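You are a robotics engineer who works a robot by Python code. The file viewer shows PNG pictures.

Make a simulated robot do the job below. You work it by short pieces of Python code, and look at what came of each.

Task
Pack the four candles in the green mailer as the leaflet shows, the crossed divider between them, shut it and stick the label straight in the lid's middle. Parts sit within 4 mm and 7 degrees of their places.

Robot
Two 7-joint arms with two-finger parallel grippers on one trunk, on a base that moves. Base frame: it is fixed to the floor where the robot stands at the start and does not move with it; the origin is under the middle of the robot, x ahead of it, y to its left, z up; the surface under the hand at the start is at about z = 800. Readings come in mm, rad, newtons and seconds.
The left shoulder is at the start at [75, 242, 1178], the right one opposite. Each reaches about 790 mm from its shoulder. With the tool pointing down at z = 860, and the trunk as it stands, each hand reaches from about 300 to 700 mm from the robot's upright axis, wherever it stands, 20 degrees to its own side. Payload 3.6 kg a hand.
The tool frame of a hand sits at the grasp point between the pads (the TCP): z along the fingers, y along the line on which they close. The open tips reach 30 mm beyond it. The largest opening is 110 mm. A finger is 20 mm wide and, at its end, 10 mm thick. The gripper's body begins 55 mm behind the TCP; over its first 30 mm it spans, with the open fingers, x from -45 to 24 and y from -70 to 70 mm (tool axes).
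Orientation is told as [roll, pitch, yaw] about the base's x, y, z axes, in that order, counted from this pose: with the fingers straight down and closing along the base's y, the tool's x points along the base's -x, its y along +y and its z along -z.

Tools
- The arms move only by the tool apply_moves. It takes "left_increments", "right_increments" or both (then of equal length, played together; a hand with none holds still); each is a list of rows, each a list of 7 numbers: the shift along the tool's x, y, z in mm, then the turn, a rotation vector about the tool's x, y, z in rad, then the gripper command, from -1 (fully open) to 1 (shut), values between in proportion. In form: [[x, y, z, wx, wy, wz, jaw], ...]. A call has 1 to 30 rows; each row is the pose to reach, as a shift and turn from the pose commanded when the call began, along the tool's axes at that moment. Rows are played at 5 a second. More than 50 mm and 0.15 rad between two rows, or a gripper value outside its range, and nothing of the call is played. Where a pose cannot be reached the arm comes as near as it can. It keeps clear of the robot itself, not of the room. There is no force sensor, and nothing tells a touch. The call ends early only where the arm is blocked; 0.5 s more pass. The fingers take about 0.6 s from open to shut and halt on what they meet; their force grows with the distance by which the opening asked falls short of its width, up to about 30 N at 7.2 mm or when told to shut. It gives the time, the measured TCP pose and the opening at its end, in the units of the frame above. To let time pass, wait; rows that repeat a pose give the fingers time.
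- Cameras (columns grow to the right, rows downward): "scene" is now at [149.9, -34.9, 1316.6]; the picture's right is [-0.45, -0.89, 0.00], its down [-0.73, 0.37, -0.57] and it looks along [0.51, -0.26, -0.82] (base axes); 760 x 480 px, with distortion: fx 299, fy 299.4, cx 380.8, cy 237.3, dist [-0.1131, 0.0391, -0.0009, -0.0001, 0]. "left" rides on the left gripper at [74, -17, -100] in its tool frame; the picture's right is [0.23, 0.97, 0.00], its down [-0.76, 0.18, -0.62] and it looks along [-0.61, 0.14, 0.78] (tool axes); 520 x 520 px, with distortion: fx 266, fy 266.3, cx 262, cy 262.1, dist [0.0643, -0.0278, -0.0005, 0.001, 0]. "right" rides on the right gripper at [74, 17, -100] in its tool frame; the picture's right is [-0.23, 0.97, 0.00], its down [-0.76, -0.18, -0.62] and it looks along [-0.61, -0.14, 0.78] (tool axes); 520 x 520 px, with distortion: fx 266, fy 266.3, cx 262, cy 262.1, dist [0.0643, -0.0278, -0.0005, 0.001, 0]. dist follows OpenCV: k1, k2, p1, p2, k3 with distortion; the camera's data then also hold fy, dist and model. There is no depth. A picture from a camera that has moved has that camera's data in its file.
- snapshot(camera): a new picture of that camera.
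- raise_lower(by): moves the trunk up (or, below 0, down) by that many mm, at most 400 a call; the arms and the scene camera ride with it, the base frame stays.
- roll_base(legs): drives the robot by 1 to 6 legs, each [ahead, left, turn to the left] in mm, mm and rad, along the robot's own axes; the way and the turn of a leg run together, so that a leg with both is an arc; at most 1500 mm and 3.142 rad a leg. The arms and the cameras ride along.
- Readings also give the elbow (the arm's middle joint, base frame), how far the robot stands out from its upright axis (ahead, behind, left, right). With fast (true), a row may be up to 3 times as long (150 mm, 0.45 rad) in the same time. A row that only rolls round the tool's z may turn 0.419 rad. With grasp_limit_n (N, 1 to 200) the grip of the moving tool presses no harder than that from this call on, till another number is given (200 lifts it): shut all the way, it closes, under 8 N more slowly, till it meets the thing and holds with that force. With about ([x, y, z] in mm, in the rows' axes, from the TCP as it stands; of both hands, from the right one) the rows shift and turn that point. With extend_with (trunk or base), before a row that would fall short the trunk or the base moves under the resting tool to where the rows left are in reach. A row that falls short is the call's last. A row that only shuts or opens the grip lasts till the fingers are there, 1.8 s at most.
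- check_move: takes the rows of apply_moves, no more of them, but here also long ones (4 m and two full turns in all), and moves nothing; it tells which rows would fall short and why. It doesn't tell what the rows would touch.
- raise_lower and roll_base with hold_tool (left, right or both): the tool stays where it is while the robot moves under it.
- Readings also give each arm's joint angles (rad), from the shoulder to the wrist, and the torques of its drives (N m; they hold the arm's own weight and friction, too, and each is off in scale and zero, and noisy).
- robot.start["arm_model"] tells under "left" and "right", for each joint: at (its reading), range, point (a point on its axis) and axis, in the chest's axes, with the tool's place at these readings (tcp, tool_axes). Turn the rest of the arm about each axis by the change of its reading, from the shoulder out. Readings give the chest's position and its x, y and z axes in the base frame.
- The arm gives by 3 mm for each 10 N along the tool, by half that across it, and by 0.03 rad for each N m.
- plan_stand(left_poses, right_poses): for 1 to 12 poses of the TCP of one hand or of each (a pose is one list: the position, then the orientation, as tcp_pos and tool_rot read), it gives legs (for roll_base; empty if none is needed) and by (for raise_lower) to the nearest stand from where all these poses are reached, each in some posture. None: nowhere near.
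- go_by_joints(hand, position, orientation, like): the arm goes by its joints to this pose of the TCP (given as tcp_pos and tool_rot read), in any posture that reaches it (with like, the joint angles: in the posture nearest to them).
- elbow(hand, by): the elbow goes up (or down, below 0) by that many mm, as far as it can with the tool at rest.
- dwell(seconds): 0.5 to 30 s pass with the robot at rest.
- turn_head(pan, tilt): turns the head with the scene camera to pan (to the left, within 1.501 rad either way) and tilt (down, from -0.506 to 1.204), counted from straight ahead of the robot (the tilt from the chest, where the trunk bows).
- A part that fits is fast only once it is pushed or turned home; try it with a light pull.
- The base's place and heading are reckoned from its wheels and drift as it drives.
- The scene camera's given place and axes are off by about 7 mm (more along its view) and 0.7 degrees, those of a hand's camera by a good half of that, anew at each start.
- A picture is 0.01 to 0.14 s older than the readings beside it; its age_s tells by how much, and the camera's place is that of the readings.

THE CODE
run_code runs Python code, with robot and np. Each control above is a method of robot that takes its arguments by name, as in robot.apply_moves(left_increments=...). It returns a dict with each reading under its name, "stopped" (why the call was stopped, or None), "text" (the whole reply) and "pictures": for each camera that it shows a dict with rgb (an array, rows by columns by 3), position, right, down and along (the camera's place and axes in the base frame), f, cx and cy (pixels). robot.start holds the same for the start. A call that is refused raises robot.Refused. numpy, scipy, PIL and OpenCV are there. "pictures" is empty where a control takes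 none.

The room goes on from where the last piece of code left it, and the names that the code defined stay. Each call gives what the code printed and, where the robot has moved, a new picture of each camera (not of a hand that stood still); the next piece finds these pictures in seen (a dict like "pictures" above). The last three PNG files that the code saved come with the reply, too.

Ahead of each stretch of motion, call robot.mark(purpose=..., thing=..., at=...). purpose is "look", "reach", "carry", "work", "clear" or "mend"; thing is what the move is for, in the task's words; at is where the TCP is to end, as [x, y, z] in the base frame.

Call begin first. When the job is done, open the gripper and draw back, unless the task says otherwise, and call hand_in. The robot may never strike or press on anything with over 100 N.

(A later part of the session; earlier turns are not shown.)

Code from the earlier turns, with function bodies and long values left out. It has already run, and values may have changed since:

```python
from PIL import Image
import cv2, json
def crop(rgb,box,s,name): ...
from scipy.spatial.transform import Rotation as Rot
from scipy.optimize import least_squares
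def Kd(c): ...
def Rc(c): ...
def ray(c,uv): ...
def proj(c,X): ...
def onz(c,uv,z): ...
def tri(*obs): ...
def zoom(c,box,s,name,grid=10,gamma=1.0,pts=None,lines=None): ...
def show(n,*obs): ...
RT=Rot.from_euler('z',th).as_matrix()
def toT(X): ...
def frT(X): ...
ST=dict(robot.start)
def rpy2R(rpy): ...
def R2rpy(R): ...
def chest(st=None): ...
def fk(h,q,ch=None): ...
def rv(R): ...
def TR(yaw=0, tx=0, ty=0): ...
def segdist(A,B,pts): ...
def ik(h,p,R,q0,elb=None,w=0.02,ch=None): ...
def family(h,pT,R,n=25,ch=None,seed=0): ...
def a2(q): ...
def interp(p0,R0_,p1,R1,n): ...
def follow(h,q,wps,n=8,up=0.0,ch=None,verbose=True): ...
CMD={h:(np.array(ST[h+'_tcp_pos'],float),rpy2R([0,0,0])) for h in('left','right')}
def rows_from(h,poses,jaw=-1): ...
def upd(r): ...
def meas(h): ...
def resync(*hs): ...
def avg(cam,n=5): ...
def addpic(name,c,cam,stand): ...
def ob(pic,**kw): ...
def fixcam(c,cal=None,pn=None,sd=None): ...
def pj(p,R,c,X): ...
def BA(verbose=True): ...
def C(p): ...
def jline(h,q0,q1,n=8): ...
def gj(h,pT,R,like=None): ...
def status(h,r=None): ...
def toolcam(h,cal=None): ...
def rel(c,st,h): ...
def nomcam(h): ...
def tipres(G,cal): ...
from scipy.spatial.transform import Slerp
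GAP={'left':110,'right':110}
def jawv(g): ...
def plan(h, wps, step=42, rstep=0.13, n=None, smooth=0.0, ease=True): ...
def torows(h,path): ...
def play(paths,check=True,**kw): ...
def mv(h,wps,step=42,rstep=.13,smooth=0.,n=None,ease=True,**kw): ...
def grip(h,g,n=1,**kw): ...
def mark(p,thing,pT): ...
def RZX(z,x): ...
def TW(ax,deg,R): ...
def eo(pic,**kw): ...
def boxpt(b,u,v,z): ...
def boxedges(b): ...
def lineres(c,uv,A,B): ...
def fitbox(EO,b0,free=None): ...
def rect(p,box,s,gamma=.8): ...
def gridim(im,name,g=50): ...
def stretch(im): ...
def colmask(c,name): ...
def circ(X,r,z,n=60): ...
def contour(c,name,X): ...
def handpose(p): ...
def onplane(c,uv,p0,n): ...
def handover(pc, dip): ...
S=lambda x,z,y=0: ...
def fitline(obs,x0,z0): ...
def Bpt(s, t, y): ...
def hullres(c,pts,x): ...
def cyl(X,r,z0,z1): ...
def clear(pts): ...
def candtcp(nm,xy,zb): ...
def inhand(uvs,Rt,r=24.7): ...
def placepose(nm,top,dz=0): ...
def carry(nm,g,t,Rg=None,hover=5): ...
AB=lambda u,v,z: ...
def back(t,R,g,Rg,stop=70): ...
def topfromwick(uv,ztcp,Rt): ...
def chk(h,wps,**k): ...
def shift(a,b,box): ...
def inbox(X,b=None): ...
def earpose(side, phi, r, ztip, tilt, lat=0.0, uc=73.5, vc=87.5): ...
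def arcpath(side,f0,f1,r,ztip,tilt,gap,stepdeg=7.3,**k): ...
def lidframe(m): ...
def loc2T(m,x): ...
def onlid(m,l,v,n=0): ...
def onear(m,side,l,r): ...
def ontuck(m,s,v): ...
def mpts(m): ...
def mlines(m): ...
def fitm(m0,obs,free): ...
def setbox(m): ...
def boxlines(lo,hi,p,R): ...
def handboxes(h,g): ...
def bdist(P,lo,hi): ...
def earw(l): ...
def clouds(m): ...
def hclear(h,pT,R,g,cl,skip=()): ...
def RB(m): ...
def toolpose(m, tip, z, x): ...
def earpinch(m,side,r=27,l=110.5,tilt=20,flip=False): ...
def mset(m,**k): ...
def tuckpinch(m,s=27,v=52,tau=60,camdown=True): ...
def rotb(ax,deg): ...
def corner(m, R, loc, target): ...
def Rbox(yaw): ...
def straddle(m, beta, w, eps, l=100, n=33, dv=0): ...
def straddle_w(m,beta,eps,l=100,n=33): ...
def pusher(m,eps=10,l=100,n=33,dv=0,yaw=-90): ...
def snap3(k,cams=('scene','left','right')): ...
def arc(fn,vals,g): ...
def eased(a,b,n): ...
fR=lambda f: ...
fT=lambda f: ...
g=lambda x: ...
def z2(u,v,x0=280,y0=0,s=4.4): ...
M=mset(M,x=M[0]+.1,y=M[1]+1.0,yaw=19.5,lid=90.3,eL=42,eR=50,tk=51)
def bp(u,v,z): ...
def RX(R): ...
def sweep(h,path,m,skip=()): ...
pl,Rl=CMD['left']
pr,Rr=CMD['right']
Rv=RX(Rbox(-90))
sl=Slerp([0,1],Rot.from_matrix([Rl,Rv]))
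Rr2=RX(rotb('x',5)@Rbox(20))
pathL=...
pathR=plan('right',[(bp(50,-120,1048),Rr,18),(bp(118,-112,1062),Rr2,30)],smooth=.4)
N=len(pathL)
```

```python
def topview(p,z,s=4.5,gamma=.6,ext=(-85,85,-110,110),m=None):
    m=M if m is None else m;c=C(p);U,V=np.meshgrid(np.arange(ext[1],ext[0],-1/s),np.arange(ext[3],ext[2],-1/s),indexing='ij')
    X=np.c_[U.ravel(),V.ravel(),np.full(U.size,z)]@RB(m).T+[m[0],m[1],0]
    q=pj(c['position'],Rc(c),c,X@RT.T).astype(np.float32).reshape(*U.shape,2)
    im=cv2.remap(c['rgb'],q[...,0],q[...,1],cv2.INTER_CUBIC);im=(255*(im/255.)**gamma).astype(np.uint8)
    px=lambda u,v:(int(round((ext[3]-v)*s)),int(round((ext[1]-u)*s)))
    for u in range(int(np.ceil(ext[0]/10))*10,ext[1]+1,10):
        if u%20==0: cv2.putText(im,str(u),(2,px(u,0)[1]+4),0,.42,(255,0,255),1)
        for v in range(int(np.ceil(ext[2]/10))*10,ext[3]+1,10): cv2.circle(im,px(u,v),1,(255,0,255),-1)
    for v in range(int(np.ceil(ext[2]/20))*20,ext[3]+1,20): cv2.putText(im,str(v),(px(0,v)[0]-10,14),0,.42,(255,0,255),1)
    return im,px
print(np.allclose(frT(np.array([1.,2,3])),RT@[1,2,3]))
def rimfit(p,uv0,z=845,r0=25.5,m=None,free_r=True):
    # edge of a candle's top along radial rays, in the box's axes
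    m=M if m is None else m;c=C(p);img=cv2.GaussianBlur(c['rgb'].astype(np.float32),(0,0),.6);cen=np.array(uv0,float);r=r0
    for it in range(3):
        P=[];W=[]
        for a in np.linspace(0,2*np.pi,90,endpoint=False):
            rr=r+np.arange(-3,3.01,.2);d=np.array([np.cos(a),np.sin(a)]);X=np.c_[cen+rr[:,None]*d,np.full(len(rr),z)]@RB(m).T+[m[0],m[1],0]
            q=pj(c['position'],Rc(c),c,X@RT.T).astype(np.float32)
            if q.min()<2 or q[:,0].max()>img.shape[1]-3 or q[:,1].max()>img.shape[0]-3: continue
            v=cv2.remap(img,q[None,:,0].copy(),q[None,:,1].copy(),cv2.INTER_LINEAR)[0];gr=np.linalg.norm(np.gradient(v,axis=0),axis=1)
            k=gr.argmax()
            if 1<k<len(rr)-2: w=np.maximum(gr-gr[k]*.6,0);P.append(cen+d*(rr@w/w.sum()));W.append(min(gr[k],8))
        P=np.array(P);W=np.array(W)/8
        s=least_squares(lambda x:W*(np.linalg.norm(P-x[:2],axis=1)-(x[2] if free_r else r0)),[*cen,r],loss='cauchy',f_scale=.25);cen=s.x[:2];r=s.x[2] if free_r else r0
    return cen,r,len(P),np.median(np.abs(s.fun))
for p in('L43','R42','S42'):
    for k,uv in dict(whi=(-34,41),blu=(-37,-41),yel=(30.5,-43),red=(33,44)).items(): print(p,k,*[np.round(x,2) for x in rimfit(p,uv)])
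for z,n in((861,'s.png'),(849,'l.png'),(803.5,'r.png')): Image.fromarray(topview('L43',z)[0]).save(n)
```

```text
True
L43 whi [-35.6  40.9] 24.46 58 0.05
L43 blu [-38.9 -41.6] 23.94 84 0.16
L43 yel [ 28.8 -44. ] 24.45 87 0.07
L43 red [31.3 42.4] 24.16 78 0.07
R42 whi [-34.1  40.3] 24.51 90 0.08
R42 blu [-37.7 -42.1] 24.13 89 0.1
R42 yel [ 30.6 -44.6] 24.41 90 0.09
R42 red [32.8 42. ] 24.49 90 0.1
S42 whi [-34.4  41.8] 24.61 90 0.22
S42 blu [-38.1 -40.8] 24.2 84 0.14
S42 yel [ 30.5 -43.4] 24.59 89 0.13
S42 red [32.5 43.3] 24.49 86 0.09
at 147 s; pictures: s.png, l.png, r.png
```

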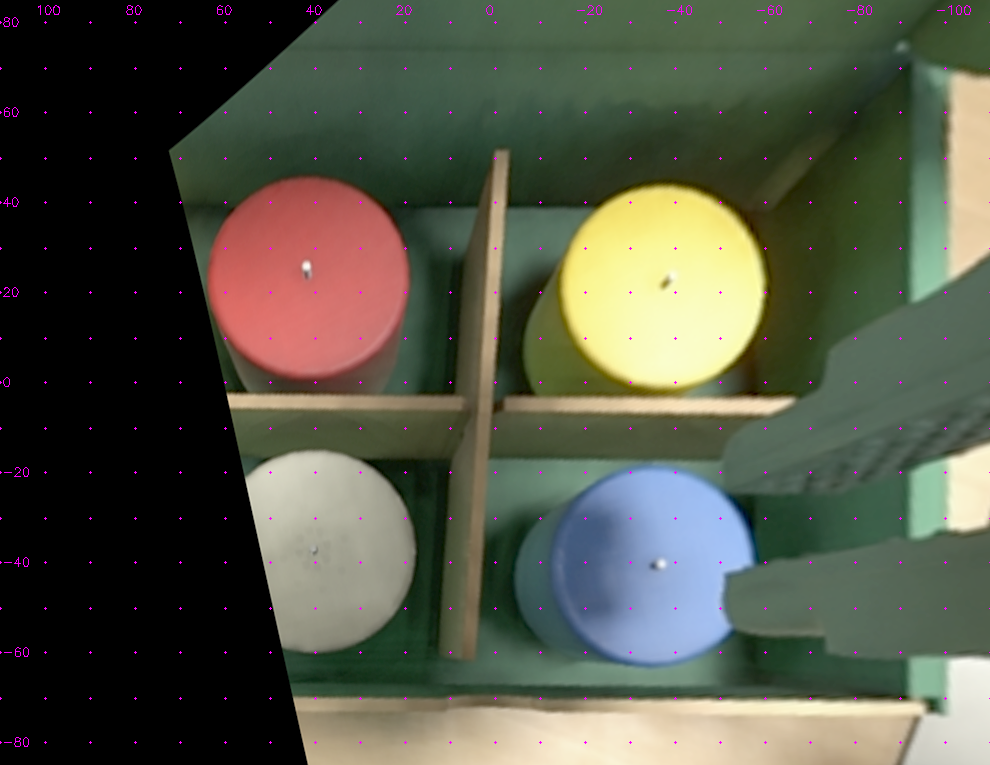

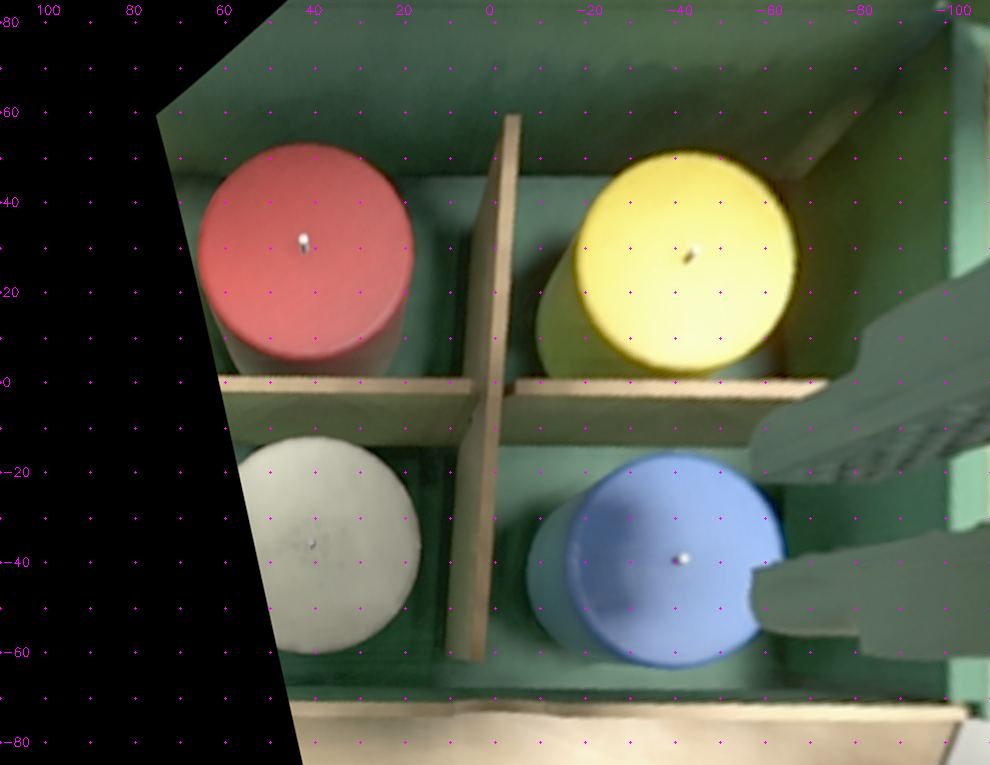

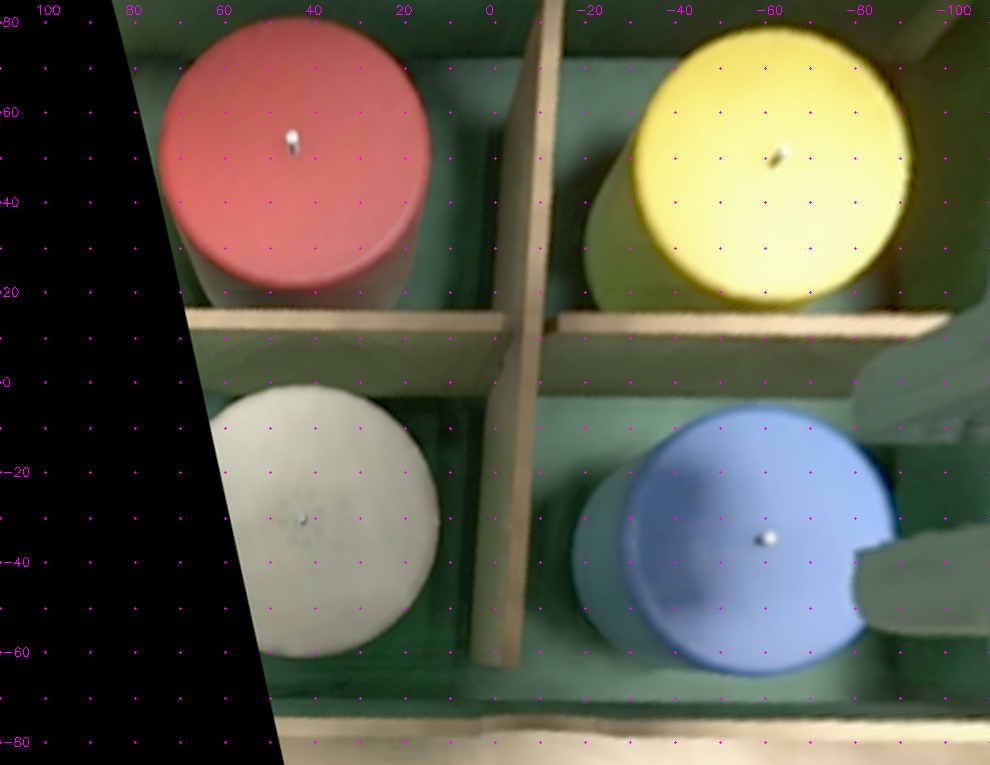

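```python
def prof(p,z,axis,span,lo,hi,m=None):
    # mean colour across an edge; axis 0: profile along u, averaged over v in span
    m=M if m is None else m;c=C(p);t=np.arange(lo,hi,.1);s=np.linspace(*span,25);T_,S_=np.meshgrid(t,s)
    X=np.c_[(T_ if axis==0 else S_).ravel(),(S_ if axis==0 else T_).ravel(),np.full(T_.size,z)]@RB(m).T+[m[0],m[1],0]
    q=pj(c['position'],Rc(c),c,X@RT.T).astype(np.float32).reshape(*T_.shape,2)
    v=cv2.remap(c['rgb'].astype(np.float32),q[...,0],q[...,1],cv2.INTER_CUBIC).mean(0)
    v=255*(np.clip(v,0,255)/255)**.7
    from scipy.ndimage import gaussian_filter1d
    from scipy.signal import find_peaks
    gr=np.linalg.norm(gaussian_filter1d(v,3,axis=0,order=1),axis=1)*10;k=find_peaks(gr,height=gr.max()*.25)[0]
    return [(round(float(t[i]),1),round(float(gr[i]))) for i in k]
for nm,a in dict(fB1=(803.5,0,(-27,-18),64,78),fB2=(803.5,0,(0,10),64,78),fB3=(803.5,0,(66,74),64,78),fF1=(803.5,0,(-30,-12),-73,-66),fF2=(803.5,0,(-78,-66),-73,-66),
   tF1=(861,0,(-85,-60),-77,-66),tF2=(861,0,(-40,-20),-77,-66),tF3=(861,0,(18,38),-77,-66),hin1=(864.5,0,(-70,-40),66,78),hin2=(864.5,0,(0,30),66,78),
   R1=(861.5,1,(40,60),-104,-86),R2=(861.5,1,(-15,-8),-104,-86),R3=(861.5,1,(-68,-63),-104,-86),fR=(803.5,1,(55,68),-96,-84),
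   lg1=(849,0,(-65,-58),-6,5),lg2=(849,0,(-20,-10),-6,5),lg3=(849,0,(12,22),-6,5),lg4=(849,0,(52,59),-6,5),lgb=(803.5,0,(-35,-15),-8,2),
   sh1=(849,1,(-58,-50),-2,9),sh2=(849,1,(50,58),-9,2),shF=(849,0,(3,5),-66,-56),shB=(849,0,(-4.5,-3),55,65)).items(): print(nm,prof('L43',*a))
for p,z,n in(('R42',861,'s.png'),('R42',803.5,'l.png'),('S42',861,'r.png')): Image.fromarray(topview(p,z)[0]).save(n)
```

```text
fB1 [(72.1, 65)]
fB2 [(72.0, 40)]
fB3 [(64.7, 10), (65.7, 10), (69.4, 23), (74.0, 9)]
fF1 [(-70.7, 63)]
fF2 [(-70.9, 48)]
tF1 [(-73.8, 69), (-70.6, 211)]
tF2 [(-73.3, 55), (-70.3, 169), (-67.3, 90)]
tF3 [(-70.0, 113), (-66.9, 29)]
hin1 [(70.6, 8), (72.2, 6), (74.0, 2)]
hin2 [(70.9, 10), (72.3, 8), (74.2, 3)]
R1 [(-100.5, 106), (-92.3, 34)]
R2 [(-103.5, 3), (-102.1, 2), (-98.7, 3), (-95.1, 5), (-91.1, 5), (-86.7, 6)]
R3 [(-100.1, 88), (-91.5, 95)]
fR [(-90.1, 61), (-86.3, 31)]
lg1 [(-3.2, 173), (0.5, 188)]
lg2 [(-2.6, 96), (0.7, 111)]
lg3 [(-2.2, 61), (1.0, 97)]
lg4 [(-1.9, 155), (1.4, 194)]
lgb [(-3.2, 67)]
sh1 [(1.9, 57), (4.9, 18)]
sh2 [(-5.2, 135), (-1.8, 111)]
shF [(-61.8, 22), (-59.8, 6), (-57.8, 7)]
shB [(59.5, 93)]
at 147 s; pictures: s.png, l.png, r.png
```

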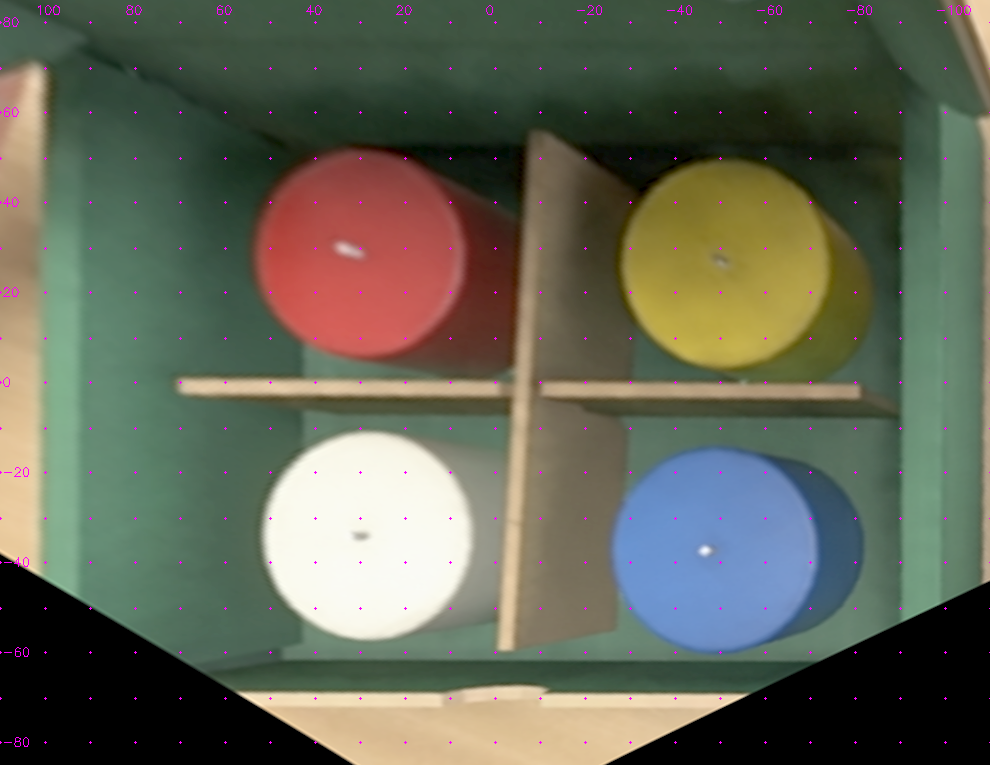

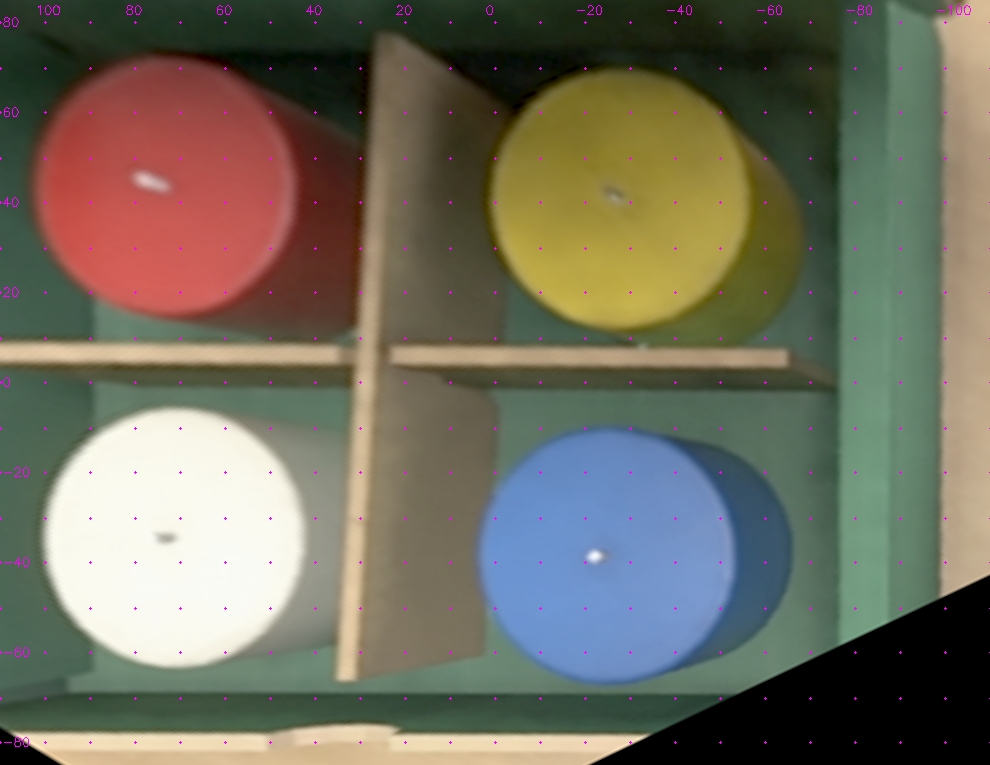

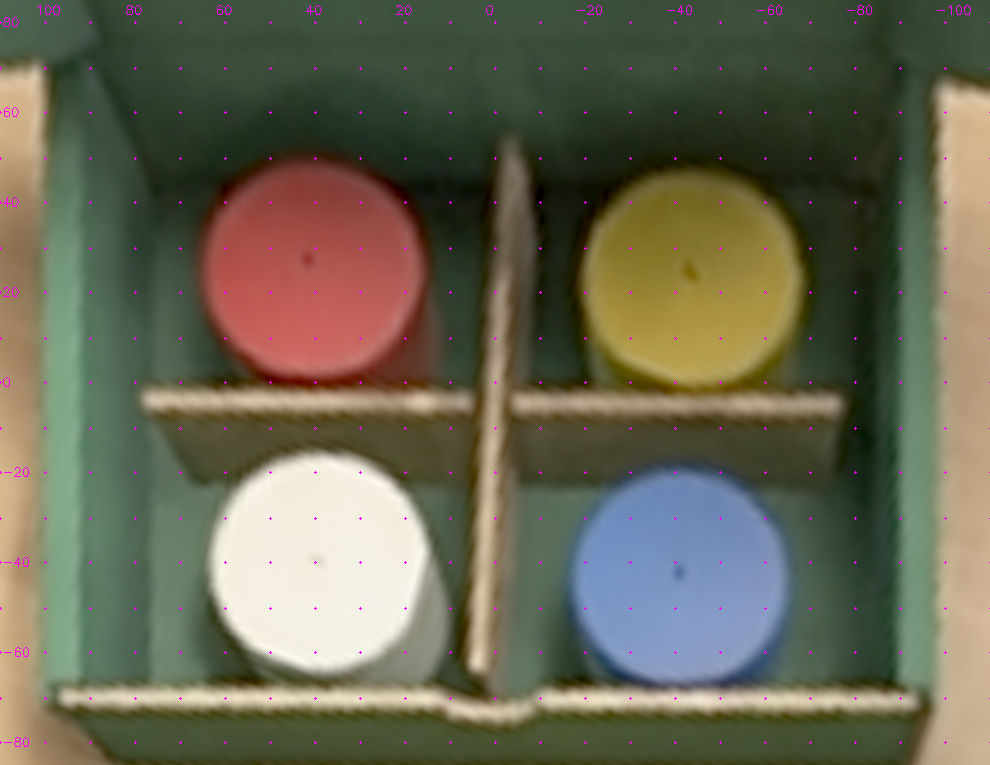

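```python
for p in('R42','R41'):
  print(p)
  for nm,a in dict(fB1=(803.5,0,(0,12),66,80),fB2=(803.5,0,(-72,-50),66,80),fB3=(803.5,0,(32,45),66,80),fF1=(803.5,0,(-60,-40),-73,-64),fF2=(803.5,0,(45,85),-73,-64),
   tF1=(861,0,(-50,-20),-77,-66),tF3=(861,0,(18,45),-77,-66),hin1=(864.5,0,(-70,-20),66,80),
   R1=(861.5,1,(10,55),-104,-86),R3=(861.5,1,(-45,-10),-104,-86),L1=(861.5,1,(10,55),86,104),L3=(861.5,1,(-35,-10),86,104),fL=(803.5,1,(-3,2),84,96),
   lg1=(849,0,(-70,-58),-6,5),lg2=(849,0,(-20,-10),-6,5),lg3=(849,0,(12,22),-6,5),lg4=(849,0,(62,75),-6,5),lgb=(803.5,0,(-65,-10),-6,2),
   sh1=(849,1,(-58,-50),-2,9),sh2=(849,1,(50,58),-9,4),shF=(849,0,(4.5,6),-66,-56),shB=(849,0,(-2.5,-1),55,65),lR=(849,1,(-1,1),-84,-72),lL=(849,1,(0,2),72,86)).items(): print(' ',nm,prof(p,*a))
  print([ (k,rimfit(p,uv)[0].round(1)) for k,uv in dict(whi=(-33,41),blu=(-36,-41),yel=(30.5,-44),red=(33,43)).items()])
print(inbox(C('R42')['position']),inbox(C('L43')['position']))
```

```text
R42
  fB1 [(70.4, 11), (74.2, 11)]
  fB2 [(69.6, 6), (72.7, 3), (74.5, 5), (78.5, 4)]
  fB3 [(70.2, 4), (71.5, 3), (74.0, 13)]
  fF1 [(-69.1, 69), (-66.6, 18)]
  fF2 [(-68.8, 70)]
  tF1 [(-72.2, 64), (-69.1, 249)]
  tF3 [(-71.9, 60), (-68.9, 228)]
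  hin1 [(66.8, 6), (72.4, 3), (74.2, 4)]
  R1 [(-99.0, 18), (-90.5, 50)]
  R3 [(-99.1, 27), (-90.4, 62)]
  L1 [(91.9, 17), (100.2, 22)]
  L3 [(92.1, 27), (100.8, 50)]
  fL [(89.2, 20)]
  lg1 [(-2.0, 124), (1.4, 95)]
  lg2 [(-1.6, 127), (1.7, 113)]
  lg3 [(-1.4, 135), (2.1, 118)]
  lg4 [(-1.1, 136), (2.5, 135)]
  lgb [(-1.7, 42)]
  sh1 [(3.1, 86), (6.5, 94)]
  sh2 [(0.1, 60)]
  shF [(-63.2, 79), (-60.9, 147)]
  shB [(56.0, 11), (60.6, 33)]
  lR [(-77.6, 85)]
  lL [(81.4, 79)]
[('whi', array([-34.1,  40.3])), ('blu', array([-37.7, -42.1])), ('yel', array([ 30.6, -44.6])), ('red', array([32.8, 42. ]))]
R41
  fB1 [(72.6, 23)]
  fB2 [(69.8, 6), (74.3, 7), (78.1, 4)]
  fB3 [(72.6, 42)]
  fF1 [(-69.6, 69), (-66.8, 18)]
  fF2 [(-70.6, 74)]
  tF1 [(-72.6, 66), (-69.6, 243)]
  tF3 [(-73.2, 65), (-70.1, 224)]
  hin1 [(66.7, 4), (72.0, 3), (73.9, 5)]
  R1 [(-99.0, 18), (-90.7, 51)]
  R3 [(-100.0, 26), (-91.2, 62)]
  L1 [(91.7, 25), (100.0, 28)]
  L3 [(91.3, 27), (99.9, 55)]
  fL [(88.6, 13)]
  lg1 [(-1.5, 118), (1.8, 92)]
  lg2 [(-1.8, 128), (1.6, 113)]
  lg3 [(-1.9, 137), (1.5, 110)]
  lg4 [(-2.2, 145), (1.4, 137)]
  lgb [(-1.7, 39)]
  sh1 [(2.2, 90), (5.6, 90)]
  sh2 [(-3.8, 33), (-0.4, 52)]
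  shF [(-64.3, 75), (-61.1, 124)]
  shB [(60.7, 75)]
  lR [(-78.3, 83)]
  lL [(80.9, 53)]
[('whi', array([-32.1,  40.1])), ('blu', array([-34.2, -42.2])), ('yel', array([ 31.2, -44.6])), ('red', array([32.9, 41.6]))]
[ -32.2 -146.4 1095.1] [ -56.9   32.8 1027.3]
at 147 s; pictures: none, as the robot has not moved
```

```python
mark('mend','blue candle',bp(-51,-41.6,873.2))
mv('left',[(bp(-51,-41.6,882),Rv,0)],n=3,grasp_limit_n=20)
r=mv('left',[(bp(-51,-41.6,873.2),Rv,0)],n=3,ease=False)
print(inbox(meas('left')[0]),[k for k in ST if 'torq' in k],[ST[k] for k in ST if 'torq' in k and 'left' in k])
```

```text
left t 147.7 tcp [375.8 126.6 882.1] err [-0.4 -0.   0.1] [1.2 2.6 1.3] gap 0.0 
   q [ 1.09  0.12 -1.66  1.82  1.6  -1.92  0.7 ] elb [ 279.3  395.8 1090.6] [397, 303, 110, 102, 73] chest [133.0, -0.4, 1260.9] STOP: None
left t 148.4 tcp [376.2 126.9 874.6] err [0.  0.3 1.4] [0.9 0.3 1.3] gap 0.0 
   q [ 1.07  0.12 -1.66  1.81  1.58 -1.9   0.68] elb [ 273.7  395.8 1083.2] [397, 303, 110, 102, 73] chest [132.7, -0.3, 1261.1] STOP: None
[-50.9 -41.3 874.6] ['left_joint torques', 'right_joint torques'] [[14.14, -2.21, 3.53, 2.87, -0.1, 0.33, -0.08]]
at 148 s; pictures: scene, left
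```

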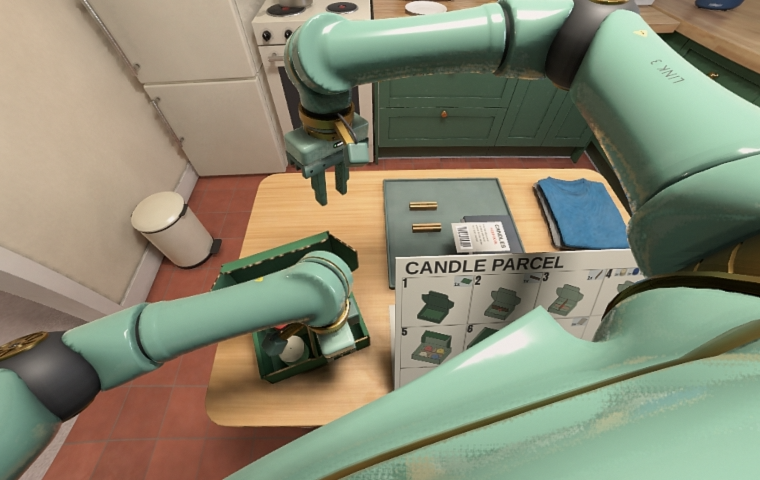

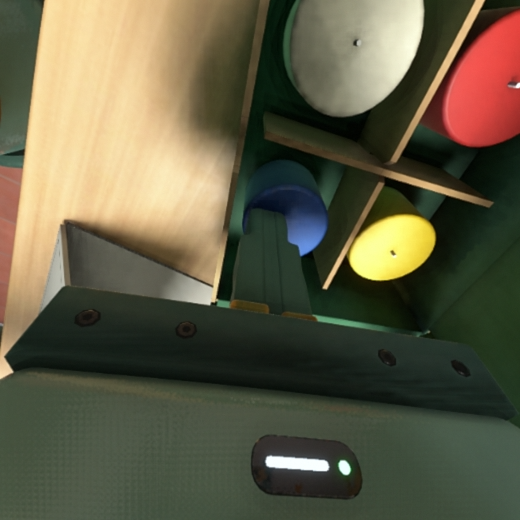

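```python
def cands(p,g=dict(whi=(-35.6,41),blu=(-38,-41.6),yel=(28.8,-44),red=(31.3,42.4)),z=845):
    o={}
    for k,uv in g.items():
        try: c,r_,n,e=rimfit(p,uv,z=z,r0=24.3);o[k]=(c.round(1).tolist(),round(float(r_),2),n,round(float(e),2))
        except Exception as ex: o[k]=None
    print(p,o);return o
snap3(44,('left',));cands('L44')
mark('mend','blue candle',bp(-43.3,-41.8,873.0))
r=mv('left',[(bp(-43.3,-41.8,873.0),Rv,0)],n=4,ease=False)
snap3(45,('left',));cands('L45',dict(whi=(-35.6,41),blu=(-33,-41.6),yel=(28.8,-44),red=(31.3,42.4)))
Image.fromarray(topview('L44',845)[0]).save('l.png');Image.fromarray(topview('L45',845)[0]).save('r.png')
```

```text
L44 {'whi': ([-37.2, 43.3], 25.43, 55, 0.26), 'blu': ([-39.8, -39.4], 24.19, 82, 0.08), 'yel': ([27.9, -41.7], 24.27, 89, 0.07), 'red': ([30.3, 44.1], 24.1, 42, 0.09)}
left t 149.5 tcp [383.1 128.1 875.8] err [-0.4 -0.9  2.8] [-0.4  4.1  0.3] gap 0.0 
   q [ 1.08  0.12 -1.65  1.79  1.58 -1.89  0.65] elb [ 275.1  398.7 1084.7] [396, 303, 110, 104, 67] chest [132.7, -0.5, 1261.0] STOP: None
L45 {'whi': ([-35.6, 43.8], 24.74, 54, 0.15), 'blu': ([-33.8, -38.9], 24.02, 79, 0.12), 'yel': ([28.6, -40.5], 24.11, 90, 0.09), 'red': ([31.0, 44.8], 23.94, 44, 0.1)}
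at 150 s; pictures: scene, left, l.png, r.png
```

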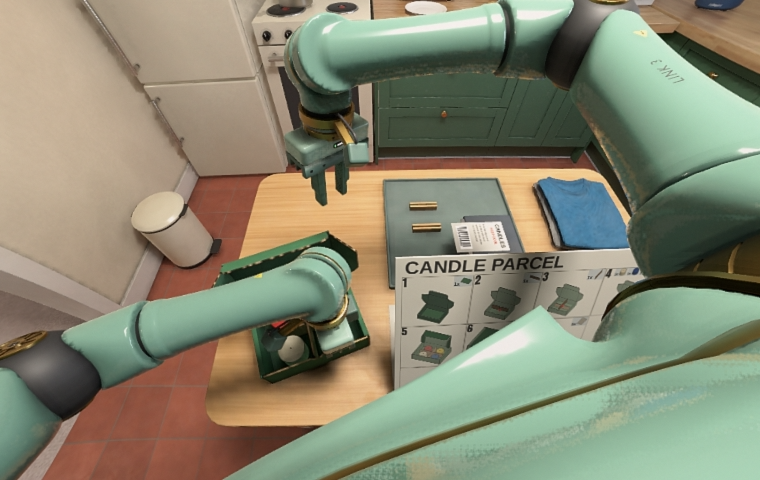

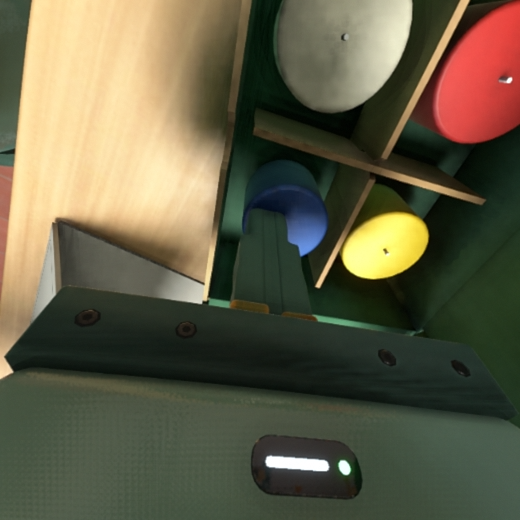

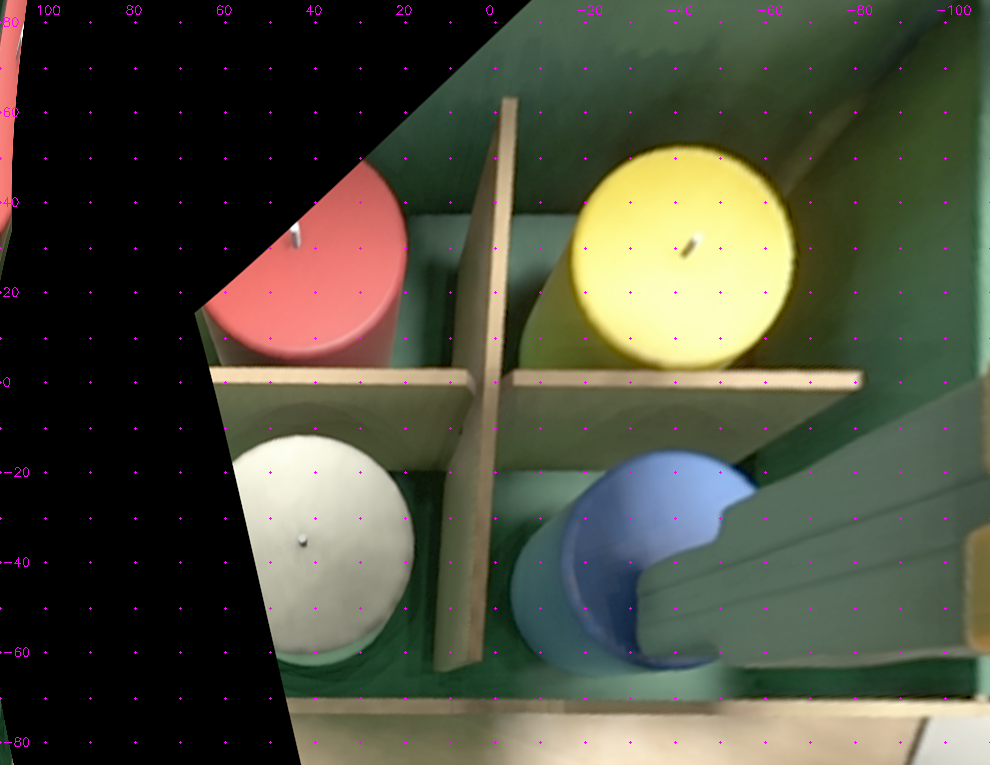

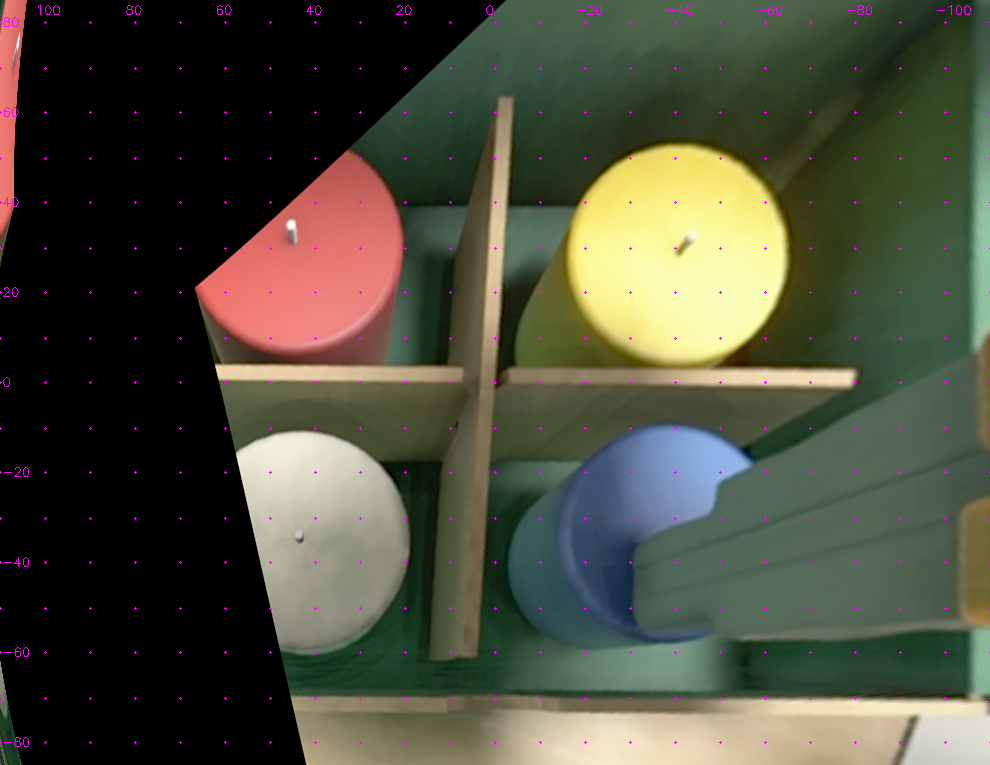

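```python
mark('mend','blue candle',bp(-41,-41.6,873.2))
mv('left',[(bp(-41,-41.6,873.2),Rv,0)],n=2,ease=False)
mark('mend','white candle',bp(-48,41.5,873.2))
path=[(frT(bp(*x)),Rv,0) for x in[(-41,-41.6,877),(-41.3,-39,888),(-43,-15,894),(-46,20,894),(-47.8,39,888),(-48,41.5,880),(-48,41.5,875.5),(-48,41.5,873.2)]]
r=play({'left':path})
snap3(46,('left',));cands('L46',dict(whi=(-36,42),blu=(-32,-41),yel=(28.8,-43),red=(31.3,43)))
Image.fromarray(topview('L46',845)[0]).save('l.png')
```

```text
left t 150.1 tcp [383.9 128.2 874.4] err [-1.7 -1.7  1.2] [0.3 2.2 0.3] gap 0.0 
   q [ 1.08  0.12 -1.65  1.78  1.58 -1.89  0.65] elb [ 273.1  396.1 1080.6] [397, 304, 110, 104, 66] chest [132.8, -0.3, 1261.7] STOP: None
left t 151.9 tcp [350.8 207.2 875.2] err [-0.4  1.3  2. ] [0.3 2.2 0.3] gap 0.0 
   q [ 1.07  0.39 -1.64  2.01  1.55 -1.88  0.59] elb [ 232.8  467.  1089.5] [464, 386, 193, 185, 99] chest [133.9, 0.5, 1260.8] STOP: None
L46 {'whi': ([-36.4, 43.4], 24.38, 83, 0.09), 'blu': ([-32.2, -43.9], 24.48, 63, 0.05), 'yel': ([27.8, -40.5], 24.22, 76, 0.04), 'red': ([30.0, 45.1], 23.97, 86, 0.09)}
at 152 s; pictures: scene, left, l.png
```

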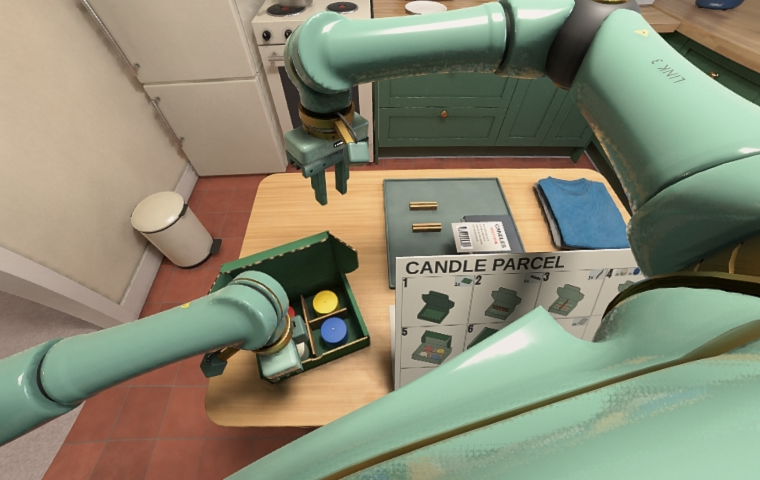

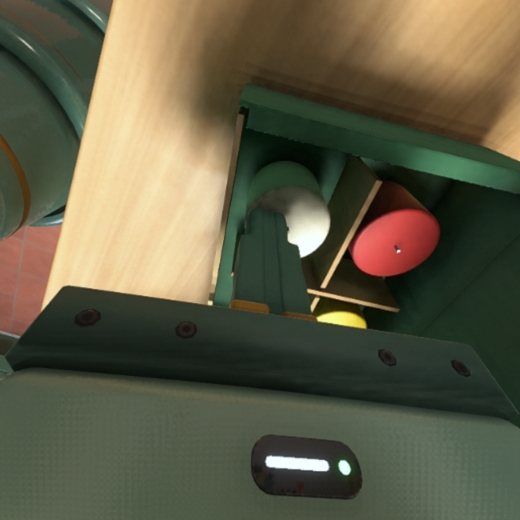

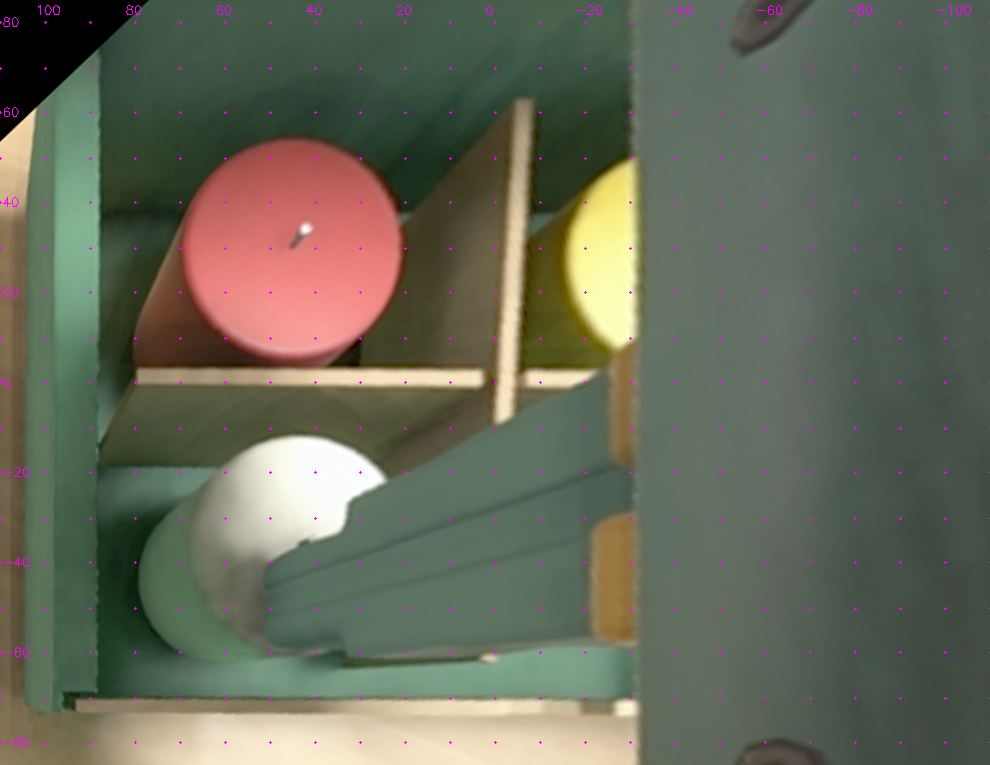

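```python
mark('mend','white candle',bp(-41.9,43.4,873.2))
r=mv('left',[(bp(-41.9,43.4,873.2),Rv,0)],n=4,ease=False)
snap3(47,('left',));cands('L47',dict(whi=(-32,44),red=(30.3,44.5)))
Rlean=rotb('y',-22)@Rbox(-90)
def leanp(u,v,z): return corner(M,Rlean,(0,0,30),(u+9.3,v,z+3.3))   # the front finger's edge at u,v,z
Y0=leanp(12.5,-42.8,843.4)
pathL=plan('left',[(bp(-42,43,893),Rv,0),leanp(-5,-10,872)+(0,),leanp(11,-42,861)+(0,),leanp(12.5,-42.8,850)+(0,)],smooth=.25,step=30)
pathL+=[(frT(leanp(12.5,-42.8,z)[0]),Y0[1],0) for z in(846.3,843.4)]
for p,R,g in pathL: print(inbox(p+30*R[:,2]))
sweep('left',pathL,M)
print(robot.check_move(left_increments=torows('left',pathL))['text'])
```

```text
left t 153.0 tcp [355.  208.5 874.9] err [-1.4 -1.3  1.7] [-1.9  2.5  1.3] gap 0.0 
   q [ 1.07  0.4  -1.63  1.99  1.55 -1.87  0.57] elb [ 230.5  470.2 1092. ] [465, 388, 195, 188, 94] chest [133.7, 0.3, 1260.8] STOP: None
L47 {'whi': ([-30.3, 44.6], 24.47, 81, 0.11), 'red': ([32.1, 45.5], 24.17, 90, 0.08)}
[-41.7  42.7 858.6]
[-28.7  27.9 866.1]
[-13.5  10.5 870. ]
[  1.6  -7.  874.3]
[ 14.5 -30.4 868.3]
[ 20.7 -41.8 860.1]
[ 21.8 -42.8 853.3]
[ 21.8 -42.8 849.6]
[ 21.8 -42.8 846.7]
left 9 rows {'lid': (33.4, 'body', 7), 'tuck': (26.0, 'wrist', 0), 'earL': (59.2, 'body', 0), 'earR': (37.4, 'body', 7), 'walls': (14.6, 'fN', 0), 'leaf': (43.8, 'wrist', 8)}
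every row is in reach
at 153 s; pictures: scene, left
```

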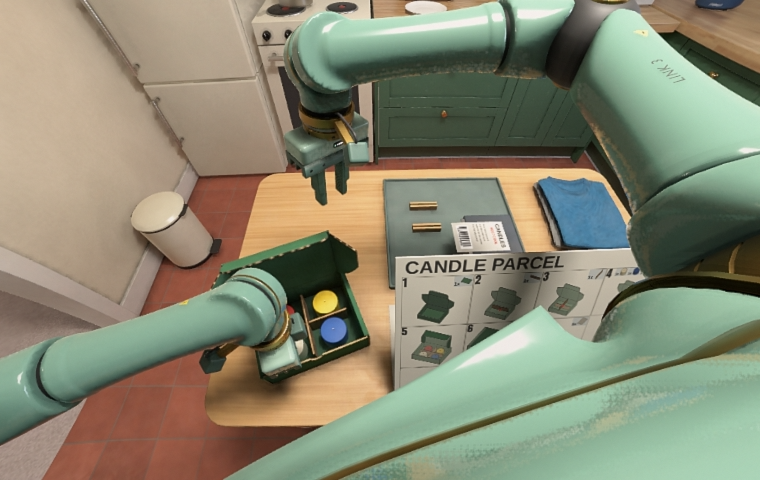

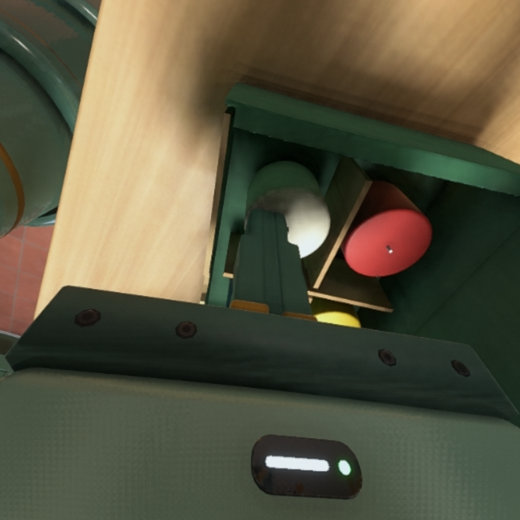

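```python
mark('mend','yellow candle',Y0[0])
r=play({'left':pathL})
snap3(48,('left',));cands('L48',dict(whi=(-32,43),blu=(-32,-40.5),yel=(28.8,-42),red=(31.3,43.5)))
Image.fromarray(topview('L48',845)[0]).save('l.png')
```

```text
left t 155.2 tcp [433.4 146.2 876.2] err [-1.2  0.2  1.7] [ 0.3 -1.   2.3] gap 0.0 
   q [ 1.08  0.12 -1.72  1.81  1.19 -1.91  0.73] elb [ 276.   394.9 1082.2] [396, 301, 108, 104, 64] chest [133.9, 0.6, 1260.9] STOP: None
L48 {'whi': ([-31.2, 42.4], 24.32, 35, 0.02), 'blu': ([-31.6, -40.7], 24.08, 90, 0.11), 'yel': ([27.2, -42.7], 24.35, 81, 0.06), 'red': ([30.0, 42.6], 23.85, 53, 0.06)}
at 155 s; pictures: scene, left, l.png
```

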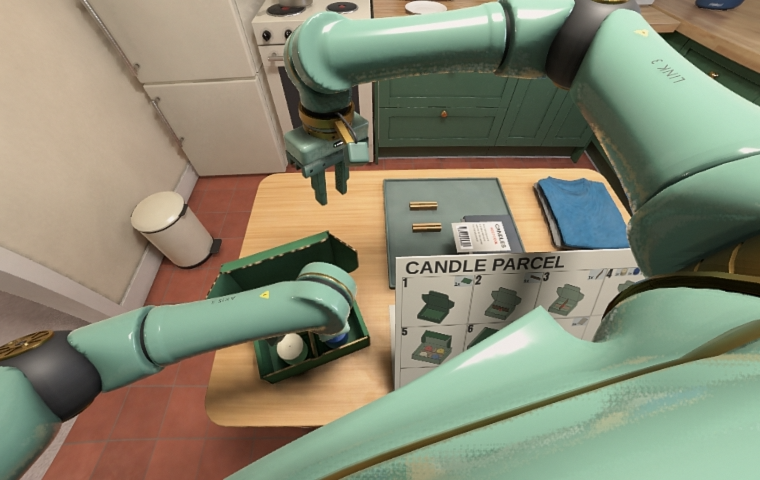

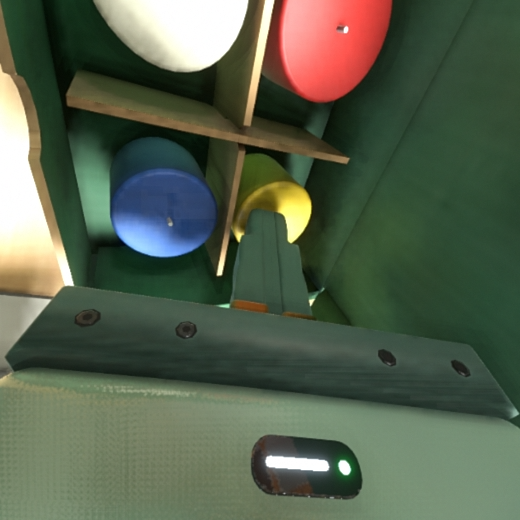

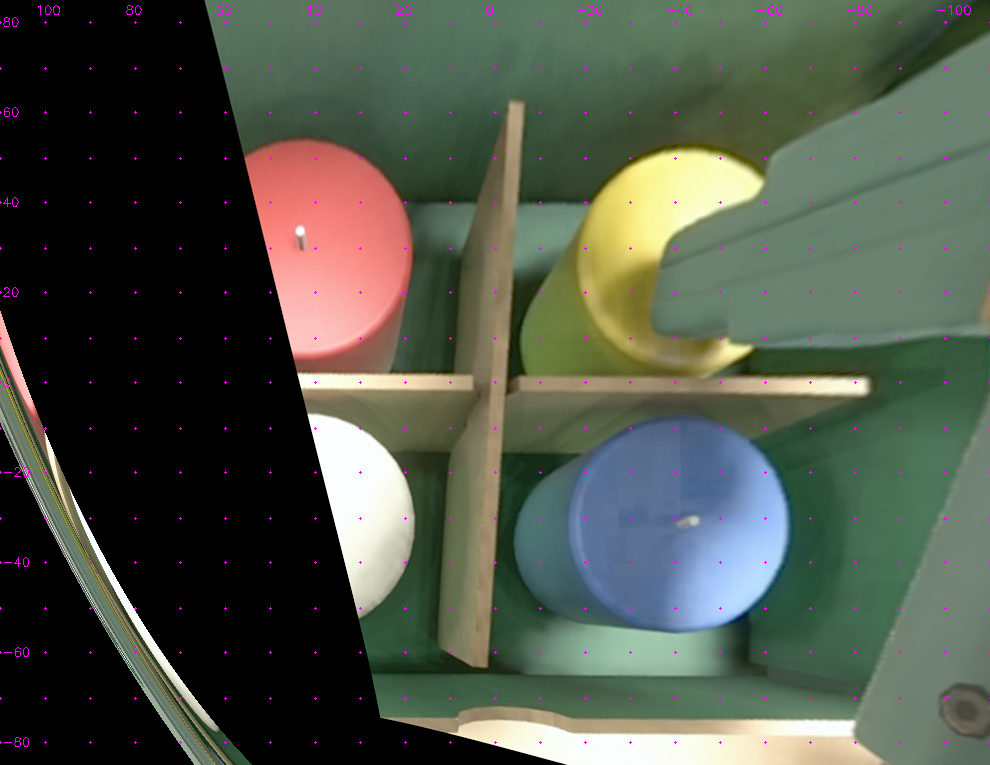

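```python
def walls(p):
    for nm,a in dict(fB=(803.5,0,(-25,-16),64,78),fB2=(803.5,0,(0,10),64,78),fF=(803.5,0,(-60,-12),-75,-64),fF2=(803.5,0,(0,30),-75,-64),tF=(861,0,(-60,-20),-77,-66),lg2=(849,0,(-20,-10),-6,5),lg3=(849,0,(12,22),-6,5),sh1=(849,1,(-58,-50),-2,9),sh2=(849,1,(50,58),-9,2),lR=(849,1,(-2,0),-84,-72)).items(): print(' ',nm,prof(p,*a))
walls('L48')
Y1=leanp(12.5+6.0,-42.8+2.4,843.4)
mark('mend','yellow candle',Y1[0])
r=mv('left',[Y1+(0,)],n=4,ease=False)
snap3(49,('left',));cands('L49',dict(whi=(-31,43),blu=(-31.6,-40.5),yel=(32.5,-41),red=(30.5,43)));walls('L49')
```

```text
fB [(70.6, 52)]
  fB2 [(70.8, 62)]
  fF [(-71.0, 92)]
  fF2 [(-70.7, 47), (-65.4, 18)]
  tF [(-73.9, 81), (-71.2, 201)]
  lg2 [(-3.4, 68), (-0.2, 88)]
  lg3 [(-3.0, 181), (0.2, 281)]
  sh1 [(2.3, 143)]
  sh2 [(-4.8, 144), (-1.5, 123)]
  lR [(-78.8, 139)]
left t 156.3 tcp [437.7 149.9 876.2] err [-1.8 -0.4  1.7] [-0.9 -0.4  0.3] gap 0.0 
   q [ 1.08  0.13 -1.71  1.8   1.19 -1.89  0.7 ] elb [ 277.1  398.5 1081.9] [399, 305, 110, 107, 58] chest [133.7, 0.3, 1260.8] STOP: None
L49 {'whi': ([-29.7, 43.4], 24.54, 37, 0.02), 'blu': ([-30.1, -40.6], 24.39, 90, 0.13), 'yel': ([34.5, -40.8], 24.6, 80, 0.07), 'red': ([32.1, 43.8], 24.12, 53, 0.07)}
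  fB [(73.0, 55)]
  fB2 [(73.0, 62)]
  fF [(-70.0, 112)]
  fF2 [(-69.7, 43), (-68.2, 13), (-66.3, 22)]
  tF [(-70.3, 260)]
  lg2 [(-1.6, 68), (1.5, 77)]
  lg3 [(-1.3, 148), (1.9, 256)]
  sh1 [(2.9, 103)]
  sh2 [(-3.9, 106), (-0.7, 75)]
  lR [(-79.0, 200)]
at 156 s; pictures: scene, left
```

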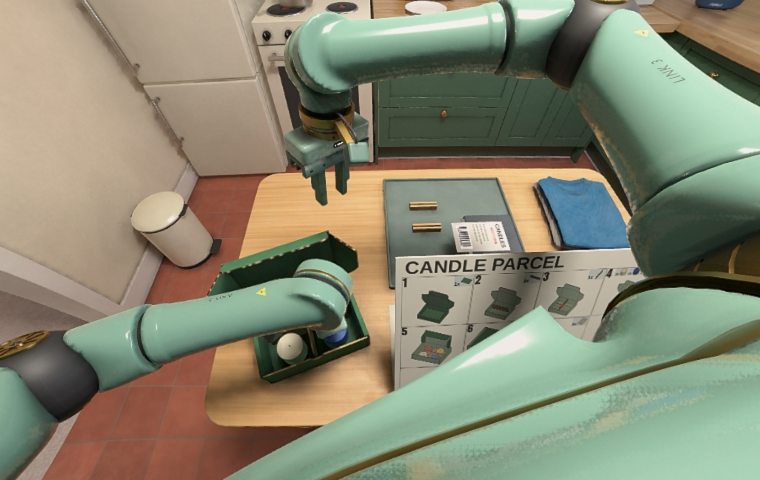

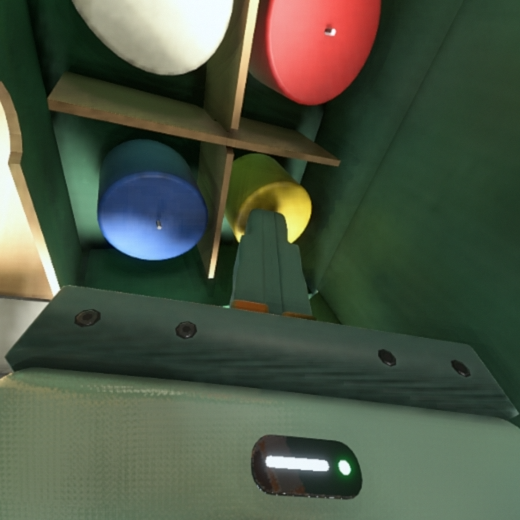

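```python
R0_=leanp(15,43,843.4);R1_=leanp(18.7,42.8,843.4)
mark('mend','red candle',R1_[0])
pts_=[(18.5,-40.4,847.5),(18,-38,858),(16.5,-14,864),(15,20,864),(15,40.5,858),(15,43,850),(15,43,846),(15,43,843.4),(16,43,843.4),(17.4,42.9,843.4),(18.7,42.8,843.4)]
r=play({'left':[(frT(leanp(*x)[0]),R0_[1],0) for x in pts_]})
snap3(50,('left',));cands('L50',dict(whi=(-31,43),red=(33.5,43.5)))
for nm,a in dict(fB=(803.5,0,(68,80),64,78),fF=(803.5,0,(66,84),-75,-64),tF=(861,0,(30,80),-77,-66),lg=(849,0,(50,70),-6,5),fL=(803.5,1,(-60,-10),84,96),L=(861.5,1,(-60,-10),86,104)).items(): print(' ',nm,prof('L50',*a))
Image.fromarray(topview('L50',845)[0]).save('l.png')
```

```text
left t 158.8 tcp [409.2 227.7 875.5] err [-2.6 -1.   1. ] [ 0.  -0.   0.3] gap 0.0 
   q [ 1.09  0.39 -1.71  2.    1.13 -1.82  0.63] elb [ 232.8  469.1 1089.4] [464, 386, 190, 187, 87] chest [132.8, -0.4, 1260.4] STOP: None
L50 {'whi': ([-28.9, 43.7], 24.05, 89, 0.13), 'red': ([33.9, 44.2], 24.53, 80, 0.09)}
  fB [(71.2, 3), (73.6, 5), (75.4, 4), (77.0, 4)]
  fF [(-68.6, 30)]
  tF [(-71.9, 87), (-69.1, 222)]
  lg [(-0.2, 42), (3.1, 87)]
  fL [(90.7, 33)]
  L [(92.2, 83), (100.9, 37)]
at 159 s; pictures: scene, left, l.png
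```

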